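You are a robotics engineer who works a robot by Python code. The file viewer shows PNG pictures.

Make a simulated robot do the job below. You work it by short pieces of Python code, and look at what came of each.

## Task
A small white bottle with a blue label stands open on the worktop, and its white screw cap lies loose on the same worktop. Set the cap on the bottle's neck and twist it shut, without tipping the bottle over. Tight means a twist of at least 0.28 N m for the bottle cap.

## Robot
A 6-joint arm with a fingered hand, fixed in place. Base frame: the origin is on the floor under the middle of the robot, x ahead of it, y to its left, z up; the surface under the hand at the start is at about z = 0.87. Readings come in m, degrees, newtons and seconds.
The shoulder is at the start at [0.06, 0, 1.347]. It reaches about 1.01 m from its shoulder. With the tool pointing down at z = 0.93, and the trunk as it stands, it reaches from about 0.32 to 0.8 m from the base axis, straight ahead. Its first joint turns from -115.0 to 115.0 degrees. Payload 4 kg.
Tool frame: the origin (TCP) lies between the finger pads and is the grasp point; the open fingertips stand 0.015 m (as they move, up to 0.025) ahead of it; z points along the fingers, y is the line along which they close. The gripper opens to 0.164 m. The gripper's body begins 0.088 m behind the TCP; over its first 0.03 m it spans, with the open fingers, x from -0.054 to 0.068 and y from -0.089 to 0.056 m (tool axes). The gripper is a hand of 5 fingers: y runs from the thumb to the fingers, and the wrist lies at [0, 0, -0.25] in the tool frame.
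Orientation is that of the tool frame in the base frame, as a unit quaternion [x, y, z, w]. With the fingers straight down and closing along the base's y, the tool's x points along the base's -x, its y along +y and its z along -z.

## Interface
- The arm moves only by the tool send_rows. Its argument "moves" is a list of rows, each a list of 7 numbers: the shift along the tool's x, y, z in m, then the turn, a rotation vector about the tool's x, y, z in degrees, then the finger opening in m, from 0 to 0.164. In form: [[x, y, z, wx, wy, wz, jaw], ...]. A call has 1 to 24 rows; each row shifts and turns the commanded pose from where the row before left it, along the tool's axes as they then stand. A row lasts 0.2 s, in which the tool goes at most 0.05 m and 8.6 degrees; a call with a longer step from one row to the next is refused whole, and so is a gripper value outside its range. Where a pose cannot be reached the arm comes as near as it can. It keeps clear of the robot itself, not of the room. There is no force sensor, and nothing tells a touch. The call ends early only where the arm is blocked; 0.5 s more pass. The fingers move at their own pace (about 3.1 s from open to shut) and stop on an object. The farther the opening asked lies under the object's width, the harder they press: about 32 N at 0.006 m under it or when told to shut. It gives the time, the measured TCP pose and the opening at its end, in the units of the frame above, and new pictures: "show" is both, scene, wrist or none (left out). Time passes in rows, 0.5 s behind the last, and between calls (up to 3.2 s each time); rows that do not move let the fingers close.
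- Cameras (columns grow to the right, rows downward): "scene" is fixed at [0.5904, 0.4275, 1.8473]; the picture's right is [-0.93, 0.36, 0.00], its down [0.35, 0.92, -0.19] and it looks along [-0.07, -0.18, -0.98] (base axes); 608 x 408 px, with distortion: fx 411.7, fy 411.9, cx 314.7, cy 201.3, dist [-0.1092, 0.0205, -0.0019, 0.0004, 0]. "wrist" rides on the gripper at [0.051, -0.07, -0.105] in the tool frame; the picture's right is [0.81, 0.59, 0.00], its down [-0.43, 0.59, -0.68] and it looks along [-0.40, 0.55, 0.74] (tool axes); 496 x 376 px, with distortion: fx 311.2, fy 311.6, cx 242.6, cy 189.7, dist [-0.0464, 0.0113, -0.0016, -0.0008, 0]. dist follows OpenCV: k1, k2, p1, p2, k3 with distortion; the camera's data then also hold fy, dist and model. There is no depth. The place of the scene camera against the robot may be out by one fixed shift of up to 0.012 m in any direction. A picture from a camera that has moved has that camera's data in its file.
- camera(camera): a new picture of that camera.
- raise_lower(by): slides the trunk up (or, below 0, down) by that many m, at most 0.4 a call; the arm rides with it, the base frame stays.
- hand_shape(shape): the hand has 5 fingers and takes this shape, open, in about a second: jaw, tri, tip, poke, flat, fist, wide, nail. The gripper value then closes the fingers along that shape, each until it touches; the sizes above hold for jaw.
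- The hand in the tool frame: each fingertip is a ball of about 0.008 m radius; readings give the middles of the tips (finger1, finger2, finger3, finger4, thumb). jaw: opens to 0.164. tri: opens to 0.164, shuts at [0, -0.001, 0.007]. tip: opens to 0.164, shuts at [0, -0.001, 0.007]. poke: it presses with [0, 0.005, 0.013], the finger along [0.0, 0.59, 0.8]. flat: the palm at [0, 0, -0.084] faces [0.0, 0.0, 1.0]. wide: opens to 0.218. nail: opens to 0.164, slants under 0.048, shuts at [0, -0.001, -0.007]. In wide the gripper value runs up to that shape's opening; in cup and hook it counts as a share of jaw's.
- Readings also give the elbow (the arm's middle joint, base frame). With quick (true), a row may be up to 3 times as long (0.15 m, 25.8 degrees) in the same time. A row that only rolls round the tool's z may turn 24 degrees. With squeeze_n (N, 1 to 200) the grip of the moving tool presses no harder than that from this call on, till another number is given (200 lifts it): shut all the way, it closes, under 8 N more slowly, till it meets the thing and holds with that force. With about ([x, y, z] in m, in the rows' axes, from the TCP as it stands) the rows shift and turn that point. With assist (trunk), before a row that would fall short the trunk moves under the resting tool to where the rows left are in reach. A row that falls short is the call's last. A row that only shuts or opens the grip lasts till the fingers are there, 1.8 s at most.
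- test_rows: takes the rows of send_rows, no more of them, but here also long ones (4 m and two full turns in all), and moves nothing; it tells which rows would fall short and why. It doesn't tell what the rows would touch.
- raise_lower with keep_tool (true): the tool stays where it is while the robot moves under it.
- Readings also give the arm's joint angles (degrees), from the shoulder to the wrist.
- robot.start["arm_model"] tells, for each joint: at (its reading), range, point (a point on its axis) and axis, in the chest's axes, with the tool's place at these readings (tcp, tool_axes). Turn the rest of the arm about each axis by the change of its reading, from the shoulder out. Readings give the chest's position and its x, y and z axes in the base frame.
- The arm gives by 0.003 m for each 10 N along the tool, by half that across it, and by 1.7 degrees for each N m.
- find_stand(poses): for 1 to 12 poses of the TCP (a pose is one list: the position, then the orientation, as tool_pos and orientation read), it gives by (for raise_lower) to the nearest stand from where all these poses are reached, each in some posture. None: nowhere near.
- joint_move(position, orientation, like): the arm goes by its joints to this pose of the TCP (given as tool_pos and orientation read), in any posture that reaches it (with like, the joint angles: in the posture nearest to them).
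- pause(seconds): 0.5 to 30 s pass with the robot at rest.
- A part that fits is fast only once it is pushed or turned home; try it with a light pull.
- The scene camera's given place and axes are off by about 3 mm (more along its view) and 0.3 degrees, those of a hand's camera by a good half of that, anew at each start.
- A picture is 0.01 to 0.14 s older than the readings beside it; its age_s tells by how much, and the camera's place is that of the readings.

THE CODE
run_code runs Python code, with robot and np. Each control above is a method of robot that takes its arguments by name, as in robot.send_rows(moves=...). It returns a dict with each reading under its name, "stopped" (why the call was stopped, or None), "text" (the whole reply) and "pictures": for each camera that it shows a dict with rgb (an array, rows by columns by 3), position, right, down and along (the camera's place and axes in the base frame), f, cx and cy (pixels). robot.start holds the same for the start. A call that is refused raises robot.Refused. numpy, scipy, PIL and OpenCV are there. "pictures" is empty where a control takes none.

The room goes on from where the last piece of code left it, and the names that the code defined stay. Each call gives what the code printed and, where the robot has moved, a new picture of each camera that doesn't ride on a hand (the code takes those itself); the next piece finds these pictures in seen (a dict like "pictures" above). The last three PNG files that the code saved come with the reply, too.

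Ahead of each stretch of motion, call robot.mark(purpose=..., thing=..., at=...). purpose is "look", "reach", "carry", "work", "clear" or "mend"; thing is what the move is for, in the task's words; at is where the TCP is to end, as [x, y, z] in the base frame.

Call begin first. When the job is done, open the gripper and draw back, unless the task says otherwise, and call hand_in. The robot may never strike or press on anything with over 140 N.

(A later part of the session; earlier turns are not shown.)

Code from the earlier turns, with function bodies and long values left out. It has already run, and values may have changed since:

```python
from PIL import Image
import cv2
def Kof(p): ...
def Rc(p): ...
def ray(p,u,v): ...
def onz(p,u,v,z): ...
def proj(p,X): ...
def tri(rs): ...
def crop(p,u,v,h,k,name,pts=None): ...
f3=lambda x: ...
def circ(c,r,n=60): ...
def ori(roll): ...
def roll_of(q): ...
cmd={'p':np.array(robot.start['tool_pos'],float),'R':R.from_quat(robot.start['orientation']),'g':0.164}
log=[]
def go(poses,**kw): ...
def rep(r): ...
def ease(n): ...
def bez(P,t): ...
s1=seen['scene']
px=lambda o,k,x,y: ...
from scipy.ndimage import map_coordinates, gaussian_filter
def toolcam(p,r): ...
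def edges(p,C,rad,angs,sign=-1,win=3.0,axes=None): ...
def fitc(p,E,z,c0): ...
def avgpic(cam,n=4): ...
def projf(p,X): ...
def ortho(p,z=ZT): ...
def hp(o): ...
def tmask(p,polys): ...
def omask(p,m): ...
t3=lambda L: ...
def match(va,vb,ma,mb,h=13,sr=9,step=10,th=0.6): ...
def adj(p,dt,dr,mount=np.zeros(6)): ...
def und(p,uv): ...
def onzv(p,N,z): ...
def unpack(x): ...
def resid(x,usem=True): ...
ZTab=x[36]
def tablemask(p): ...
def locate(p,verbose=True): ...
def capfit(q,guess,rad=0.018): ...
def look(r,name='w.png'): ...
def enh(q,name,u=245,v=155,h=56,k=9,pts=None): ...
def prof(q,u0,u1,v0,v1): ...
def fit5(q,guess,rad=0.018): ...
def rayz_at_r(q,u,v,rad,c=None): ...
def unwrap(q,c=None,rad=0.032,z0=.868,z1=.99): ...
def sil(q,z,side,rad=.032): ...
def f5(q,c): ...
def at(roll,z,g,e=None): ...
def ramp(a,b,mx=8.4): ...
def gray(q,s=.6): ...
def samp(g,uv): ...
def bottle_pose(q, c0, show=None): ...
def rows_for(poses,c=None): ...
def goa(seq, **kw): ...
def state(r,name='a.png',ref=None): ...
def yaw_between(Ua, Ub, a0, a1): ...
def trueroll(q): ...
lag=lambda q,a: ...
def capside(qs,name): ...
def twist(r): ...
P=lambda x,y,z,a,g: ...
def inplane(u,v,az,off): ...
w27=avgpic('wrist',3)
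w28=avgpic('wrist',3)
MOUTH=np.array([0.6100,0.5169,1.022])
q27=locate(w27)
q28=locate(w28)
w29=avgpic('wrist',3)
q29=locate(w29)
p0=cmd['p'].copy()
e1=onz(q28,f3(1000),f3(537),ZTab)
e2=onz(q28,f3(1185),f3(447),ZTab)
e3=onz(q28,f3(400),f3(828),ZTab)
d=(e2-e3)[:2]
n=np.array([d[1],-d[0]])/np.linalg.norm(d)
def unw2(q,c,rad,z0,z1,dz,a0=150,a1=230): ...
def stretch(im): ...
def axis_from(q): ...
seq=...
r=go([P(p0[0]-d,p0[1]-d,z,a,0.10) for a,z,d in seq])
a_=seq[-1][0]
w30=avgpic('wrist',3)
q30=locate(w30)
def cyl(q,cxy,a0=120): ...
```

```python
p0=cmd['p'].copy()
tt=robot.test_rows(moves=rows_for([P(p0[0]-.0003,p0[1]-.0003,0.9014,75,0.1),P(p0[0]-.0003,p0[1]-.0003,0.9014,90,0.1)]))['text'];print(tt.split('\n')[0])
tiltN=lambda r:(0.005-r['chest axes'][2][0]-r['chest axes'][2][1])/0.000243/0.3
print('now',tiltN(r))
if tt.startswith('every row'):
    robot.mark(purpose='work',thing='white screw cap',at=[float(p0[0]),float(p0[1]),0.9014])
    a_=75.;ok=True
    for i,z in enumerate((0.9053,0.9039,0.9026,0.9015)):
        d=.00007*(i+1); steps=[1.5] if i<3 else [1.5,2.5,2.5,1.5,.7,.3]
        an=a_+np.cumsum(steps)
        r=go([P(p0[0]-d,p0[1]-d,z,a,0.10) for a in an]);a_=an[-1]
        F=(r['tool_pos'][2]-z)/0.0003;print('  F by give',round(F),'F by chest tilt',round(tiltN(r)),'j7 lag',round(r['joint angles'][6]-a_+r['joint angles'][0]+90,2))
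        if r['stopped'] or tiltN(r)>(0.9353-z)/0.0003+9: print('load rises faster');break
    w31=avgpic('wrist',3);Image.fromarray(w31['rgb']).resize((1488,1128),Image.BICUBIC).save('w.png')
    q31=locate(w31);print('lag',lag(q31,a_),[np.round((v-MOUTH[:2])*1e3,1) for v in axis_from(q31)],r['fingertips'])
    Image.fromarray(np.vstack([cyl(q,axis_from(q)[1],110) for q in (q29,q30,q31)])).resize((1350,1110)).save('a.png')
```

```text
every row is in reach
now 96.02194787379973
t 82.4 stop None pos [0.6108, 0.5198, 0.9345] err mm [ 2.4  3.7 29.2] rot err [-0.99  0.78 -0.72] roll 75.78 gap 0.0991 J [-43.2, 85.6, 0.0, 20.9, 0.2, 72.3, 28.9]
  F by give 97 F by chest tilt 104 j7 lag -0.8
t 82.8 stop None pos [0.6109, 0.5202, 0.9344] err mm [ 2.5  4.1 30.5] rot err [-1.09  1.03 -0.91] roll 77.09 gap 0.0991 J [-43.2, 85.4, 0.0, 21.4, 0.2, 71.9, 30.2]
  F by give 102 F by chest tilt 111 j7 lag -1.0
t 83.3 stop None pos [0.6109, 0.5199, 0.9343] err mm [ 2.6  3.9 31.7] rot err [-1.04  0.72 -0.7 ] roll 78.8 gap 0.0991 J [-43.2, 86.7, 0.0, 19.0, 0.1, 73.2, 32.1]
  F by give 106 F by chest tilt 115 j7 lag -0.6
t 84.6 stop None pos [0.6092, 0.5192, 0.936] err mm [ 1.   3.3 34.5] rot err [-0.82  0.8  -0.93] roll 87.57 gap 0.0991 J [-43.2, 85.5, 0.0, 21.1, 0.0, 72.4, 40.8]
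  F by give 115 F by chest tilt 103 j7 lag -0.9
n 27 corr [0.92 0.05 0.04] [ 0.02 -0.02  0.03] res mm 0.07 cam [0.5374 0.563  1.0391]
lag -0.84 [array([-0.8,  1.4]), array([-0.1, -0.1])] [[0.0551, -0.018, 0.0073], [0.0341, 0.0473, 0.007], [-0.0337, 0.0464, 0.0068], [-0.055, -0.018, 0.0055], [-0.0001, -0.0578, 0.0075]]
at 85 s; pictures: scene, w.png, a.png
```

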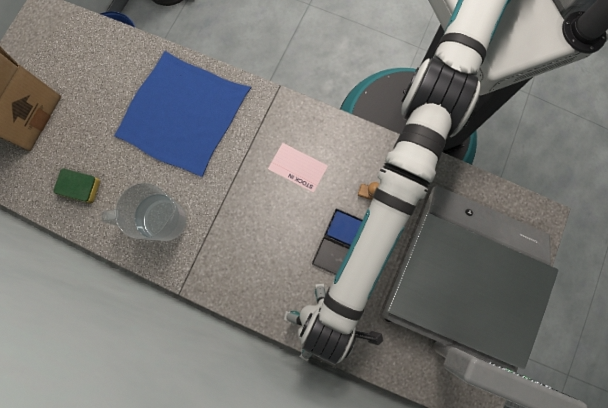

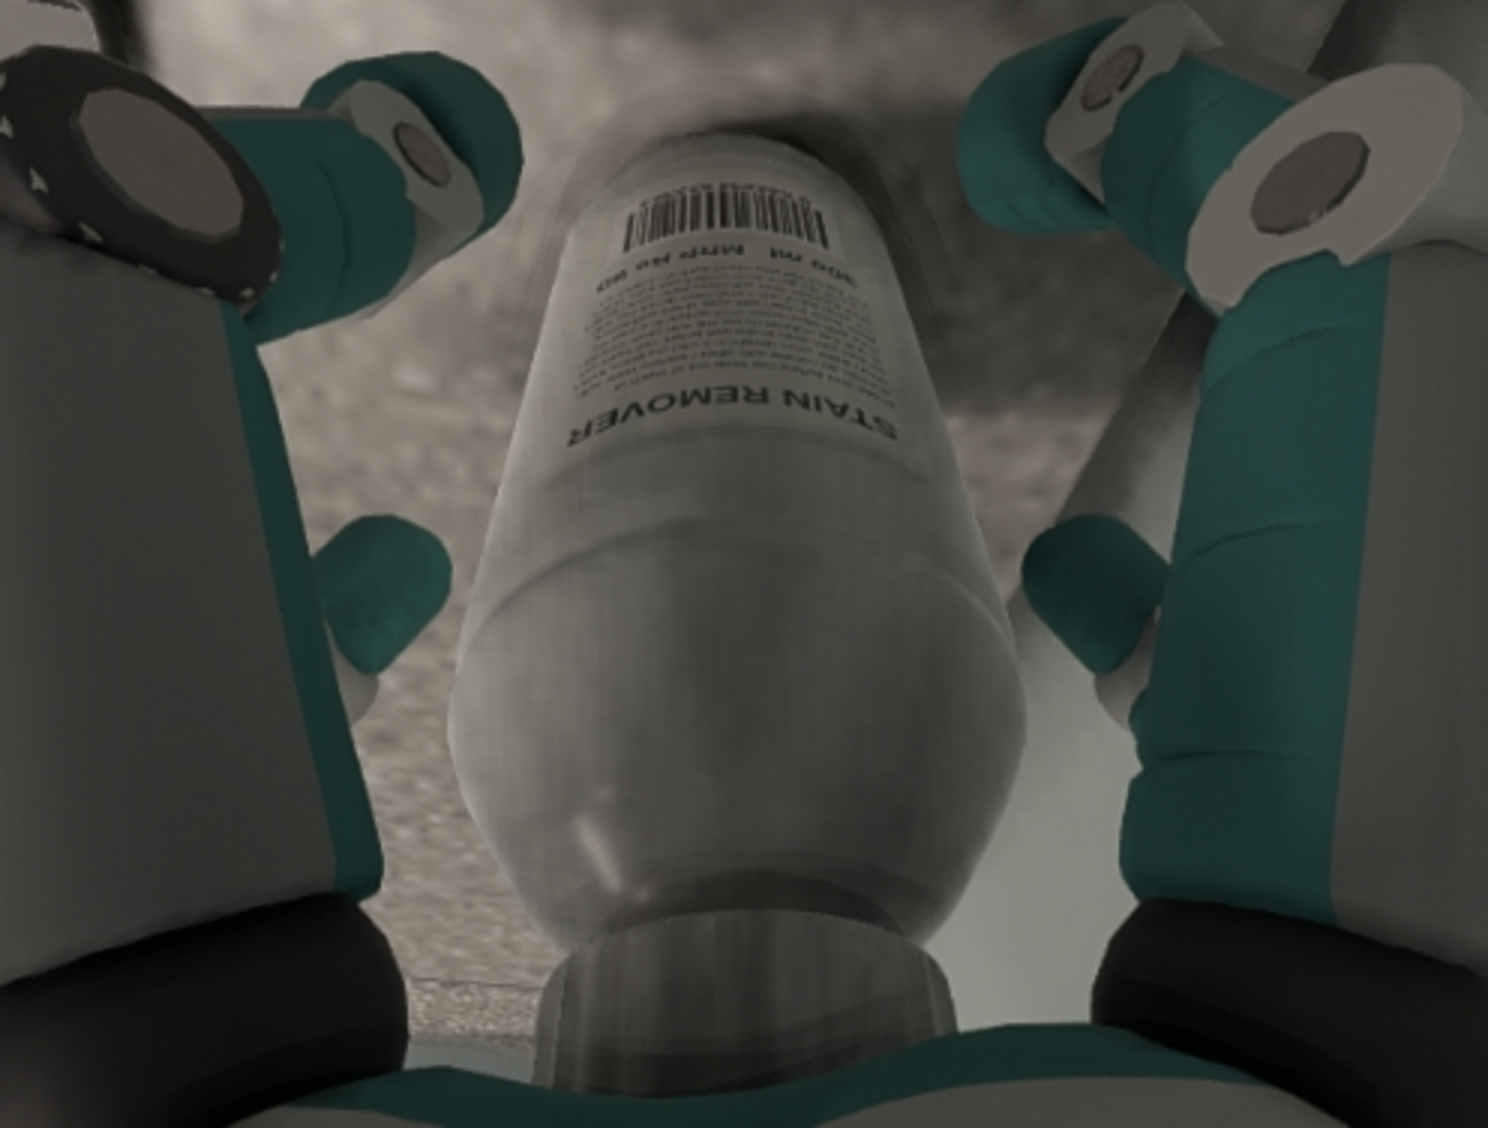

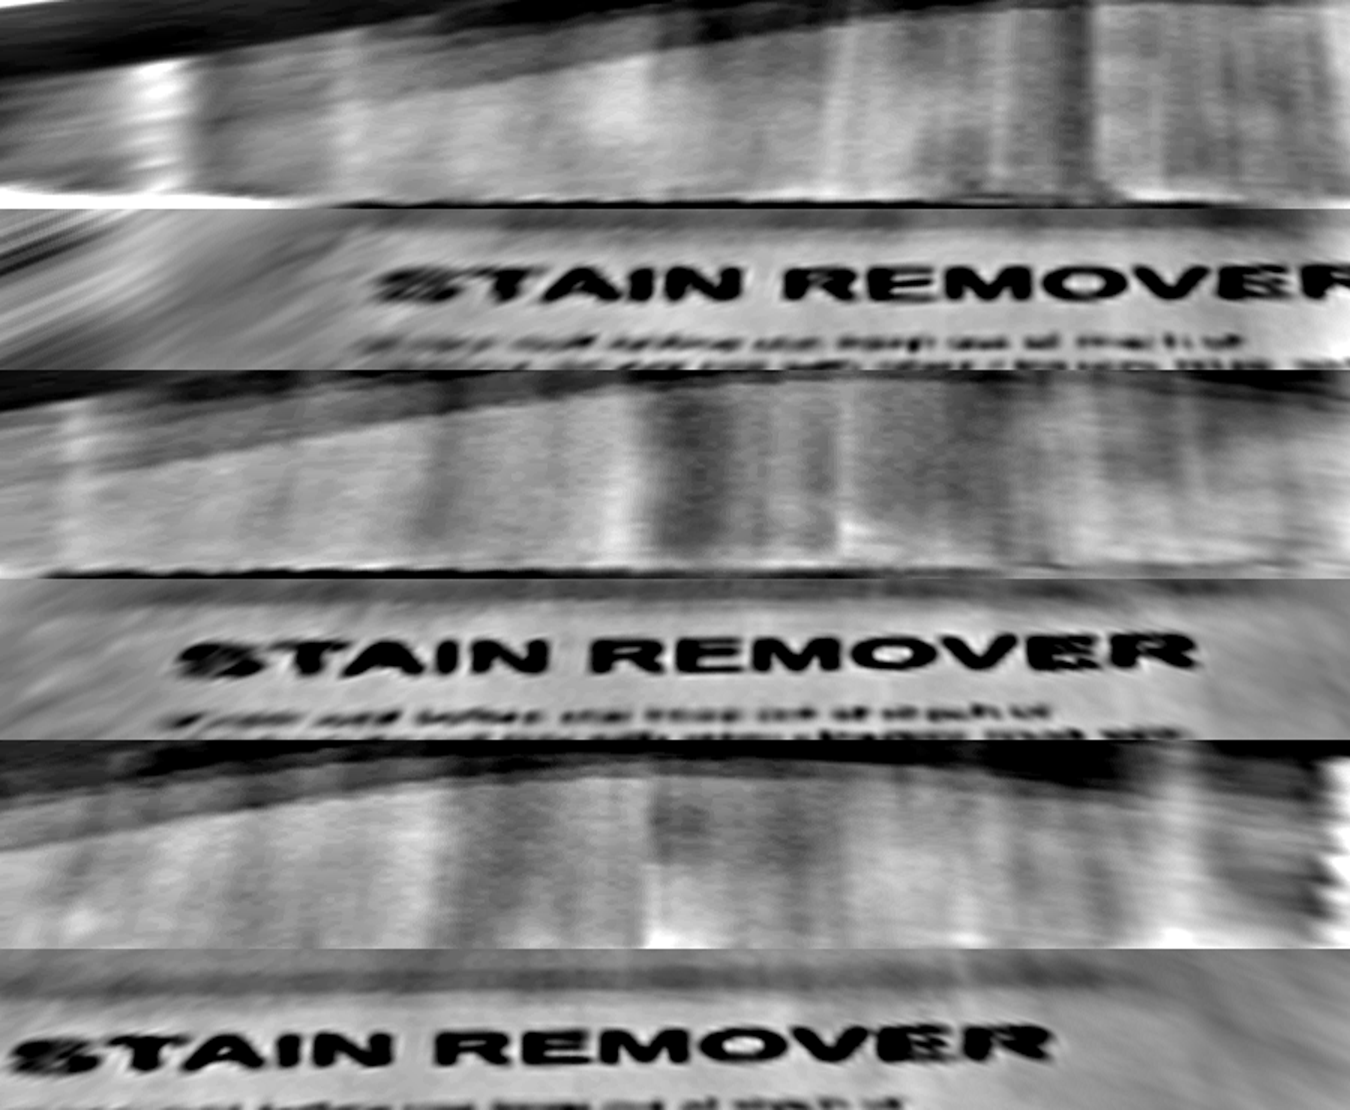

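```python
robot.mark(purpose='clear',thing='small white bottle with its cap',at=[0.53,0.42,1.17])
p0=cmd['p'].copy();T=np.array([0.6096,0.5180])
zs=[0.905,0.912,0.920,0.928,0.935,0.941,0.948]
poses=[P(*(p0[:2]+(T-p0[:2])*min(1,(z-p0[2])/(0.937-p0[2]))),z,a_,0.10) for z in zs]
r=go(poses);print('j7 lag unloaded',round(r['joint angles'][6]-a_+r['joint angles'][0]+90,2))
w32=avgpic('wrist',3);q32=locate(w32);print('lag unloaded',lag(q32,a_),[np.round((v-MOUTH[:2])*1e3,1) for v in axis_from(q32)])
r=robot.raise_lower(by=0.125);cmd['p']=cmd['p']+[0,0,0.125];rep(r);log.append(r)
w33=avgpic('wrist',3)
Image.fromarray(np.hstack([w32['rgb'],w33['rgb']])).resize((1984,752),Image.BICUBIC).save('w.png')
```

```text
t 86.6 stop None pos [0.6095, 0.5187, 0.9488] err mm [-0.1  0.7  0.8] rot err [-0.16 -0.   -0.12] roll 88.38 gap 0.0991 J [-43.3, 80.8, 0.0, 27.5, 0.0, 71.5, 41.6]
j7 lag unloaded -0.2
n 37 corr [ 0.49 -0.22 -0.68] [0.01 0.02 0.06] res mm 0.09 cam [0.5385 0.5639 1.0518]
lag unloaded -0.11 [array([-0.4,  0.7]), array([-1.2,  0.7])]
t 88.8 stop None pos [0.61, 0.5182, 1.0726] err mm [ 0.4  0.2 -0.4] rot err [-0.16 -0.   -0.12] roll 88.38 gap 0.0991 J [-43.3, 81.6, 0.0, 26.5, 0.0, 71.6, 41.6]
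at 89 s; pictures: scene, w.png
```

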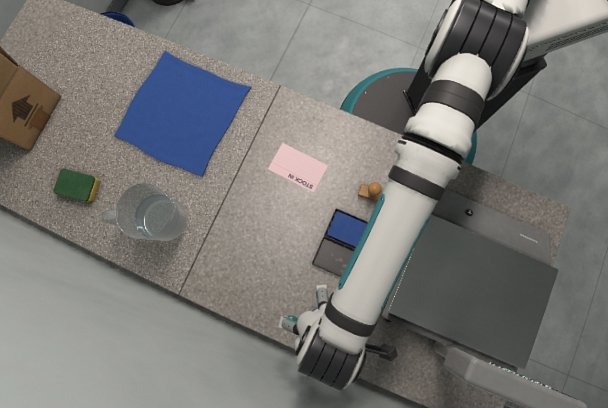

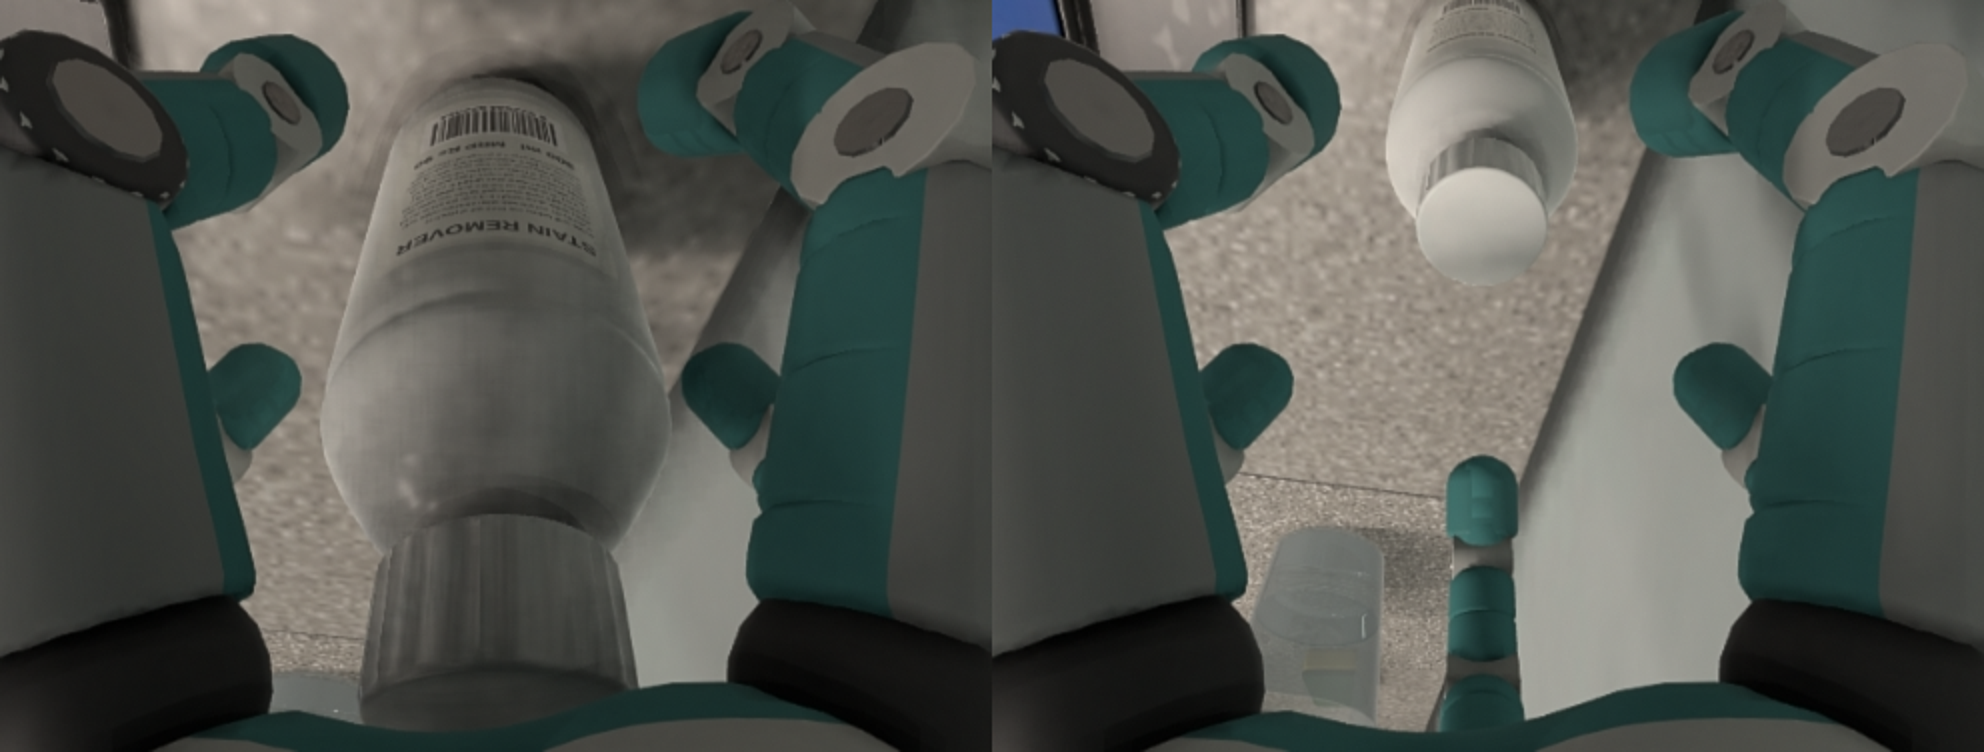

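```python
T=np.array([0.50,0.34,1.20]);p0=cmd['p'].copy()
robot.mark(purpose='clear',thing='small white bottle with its cap',at=T.tolist())
poses=[(bez([p0,p0+[-0.03,-0.04,0.06],T],t),ori(a_),0.10+0.064*max(0,(t-.2)/.8)) for t in ease(9)]
tt=robot.test_rows(moves=rows_for(poses))['text'];print(tt.split('\n')[0])
if tt.startswith('every row'):
    r=go(poses)
    sf=robot.camera(camera='scene')['pictures']['scene']
    Image.fromarray(np.hstack([s1['rgb'],sf['rgb']])).resize((1824,612),Image.BICUBIC).save('s.png')
    crop(sf,322,321,30,14,'b.png')
```

```text
every row is in reach
t 91.2 stop None pos [0.4988, 0.3384, 1.1981] err mm [-1.2 -1.6 -1.9] rot err [-0.16 -0.   -0.12] roll 88.38 gap 0.1467 J [-37.6, 31.5, 0.0, 98.8, 0.0, 49.5, 35.9]
b.png origin 292 291 k 14
at 91 s; pictures: scene, s.png, b.png
```

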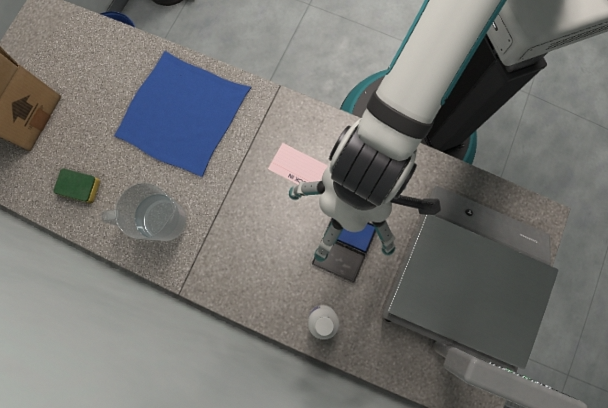

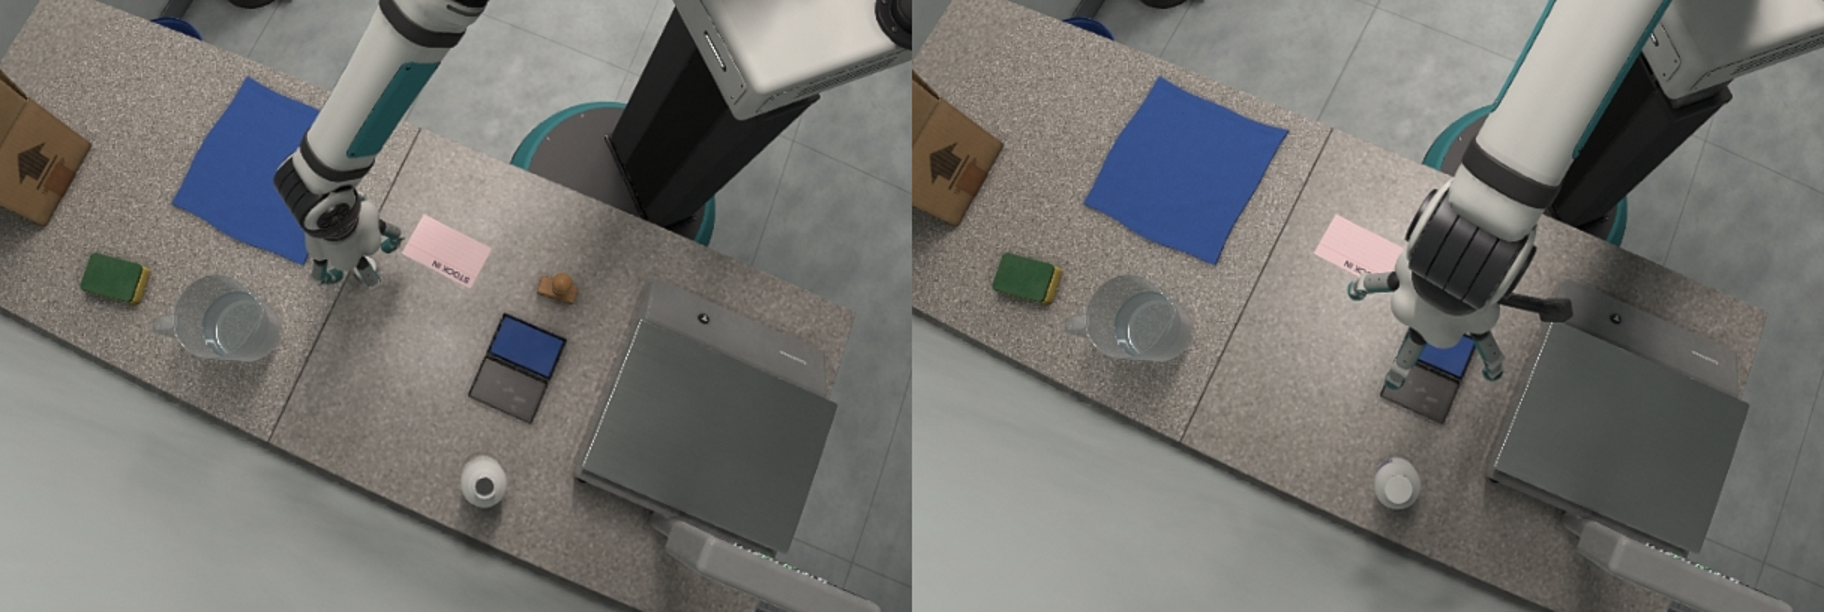

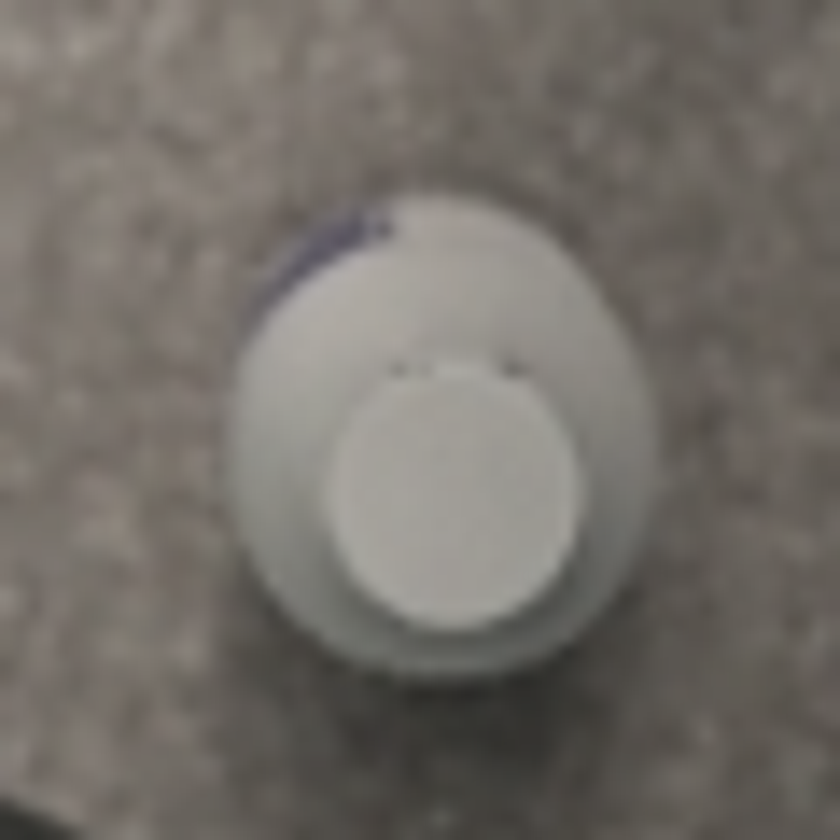

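Request:
hand_in()

```text
Handed in.
```

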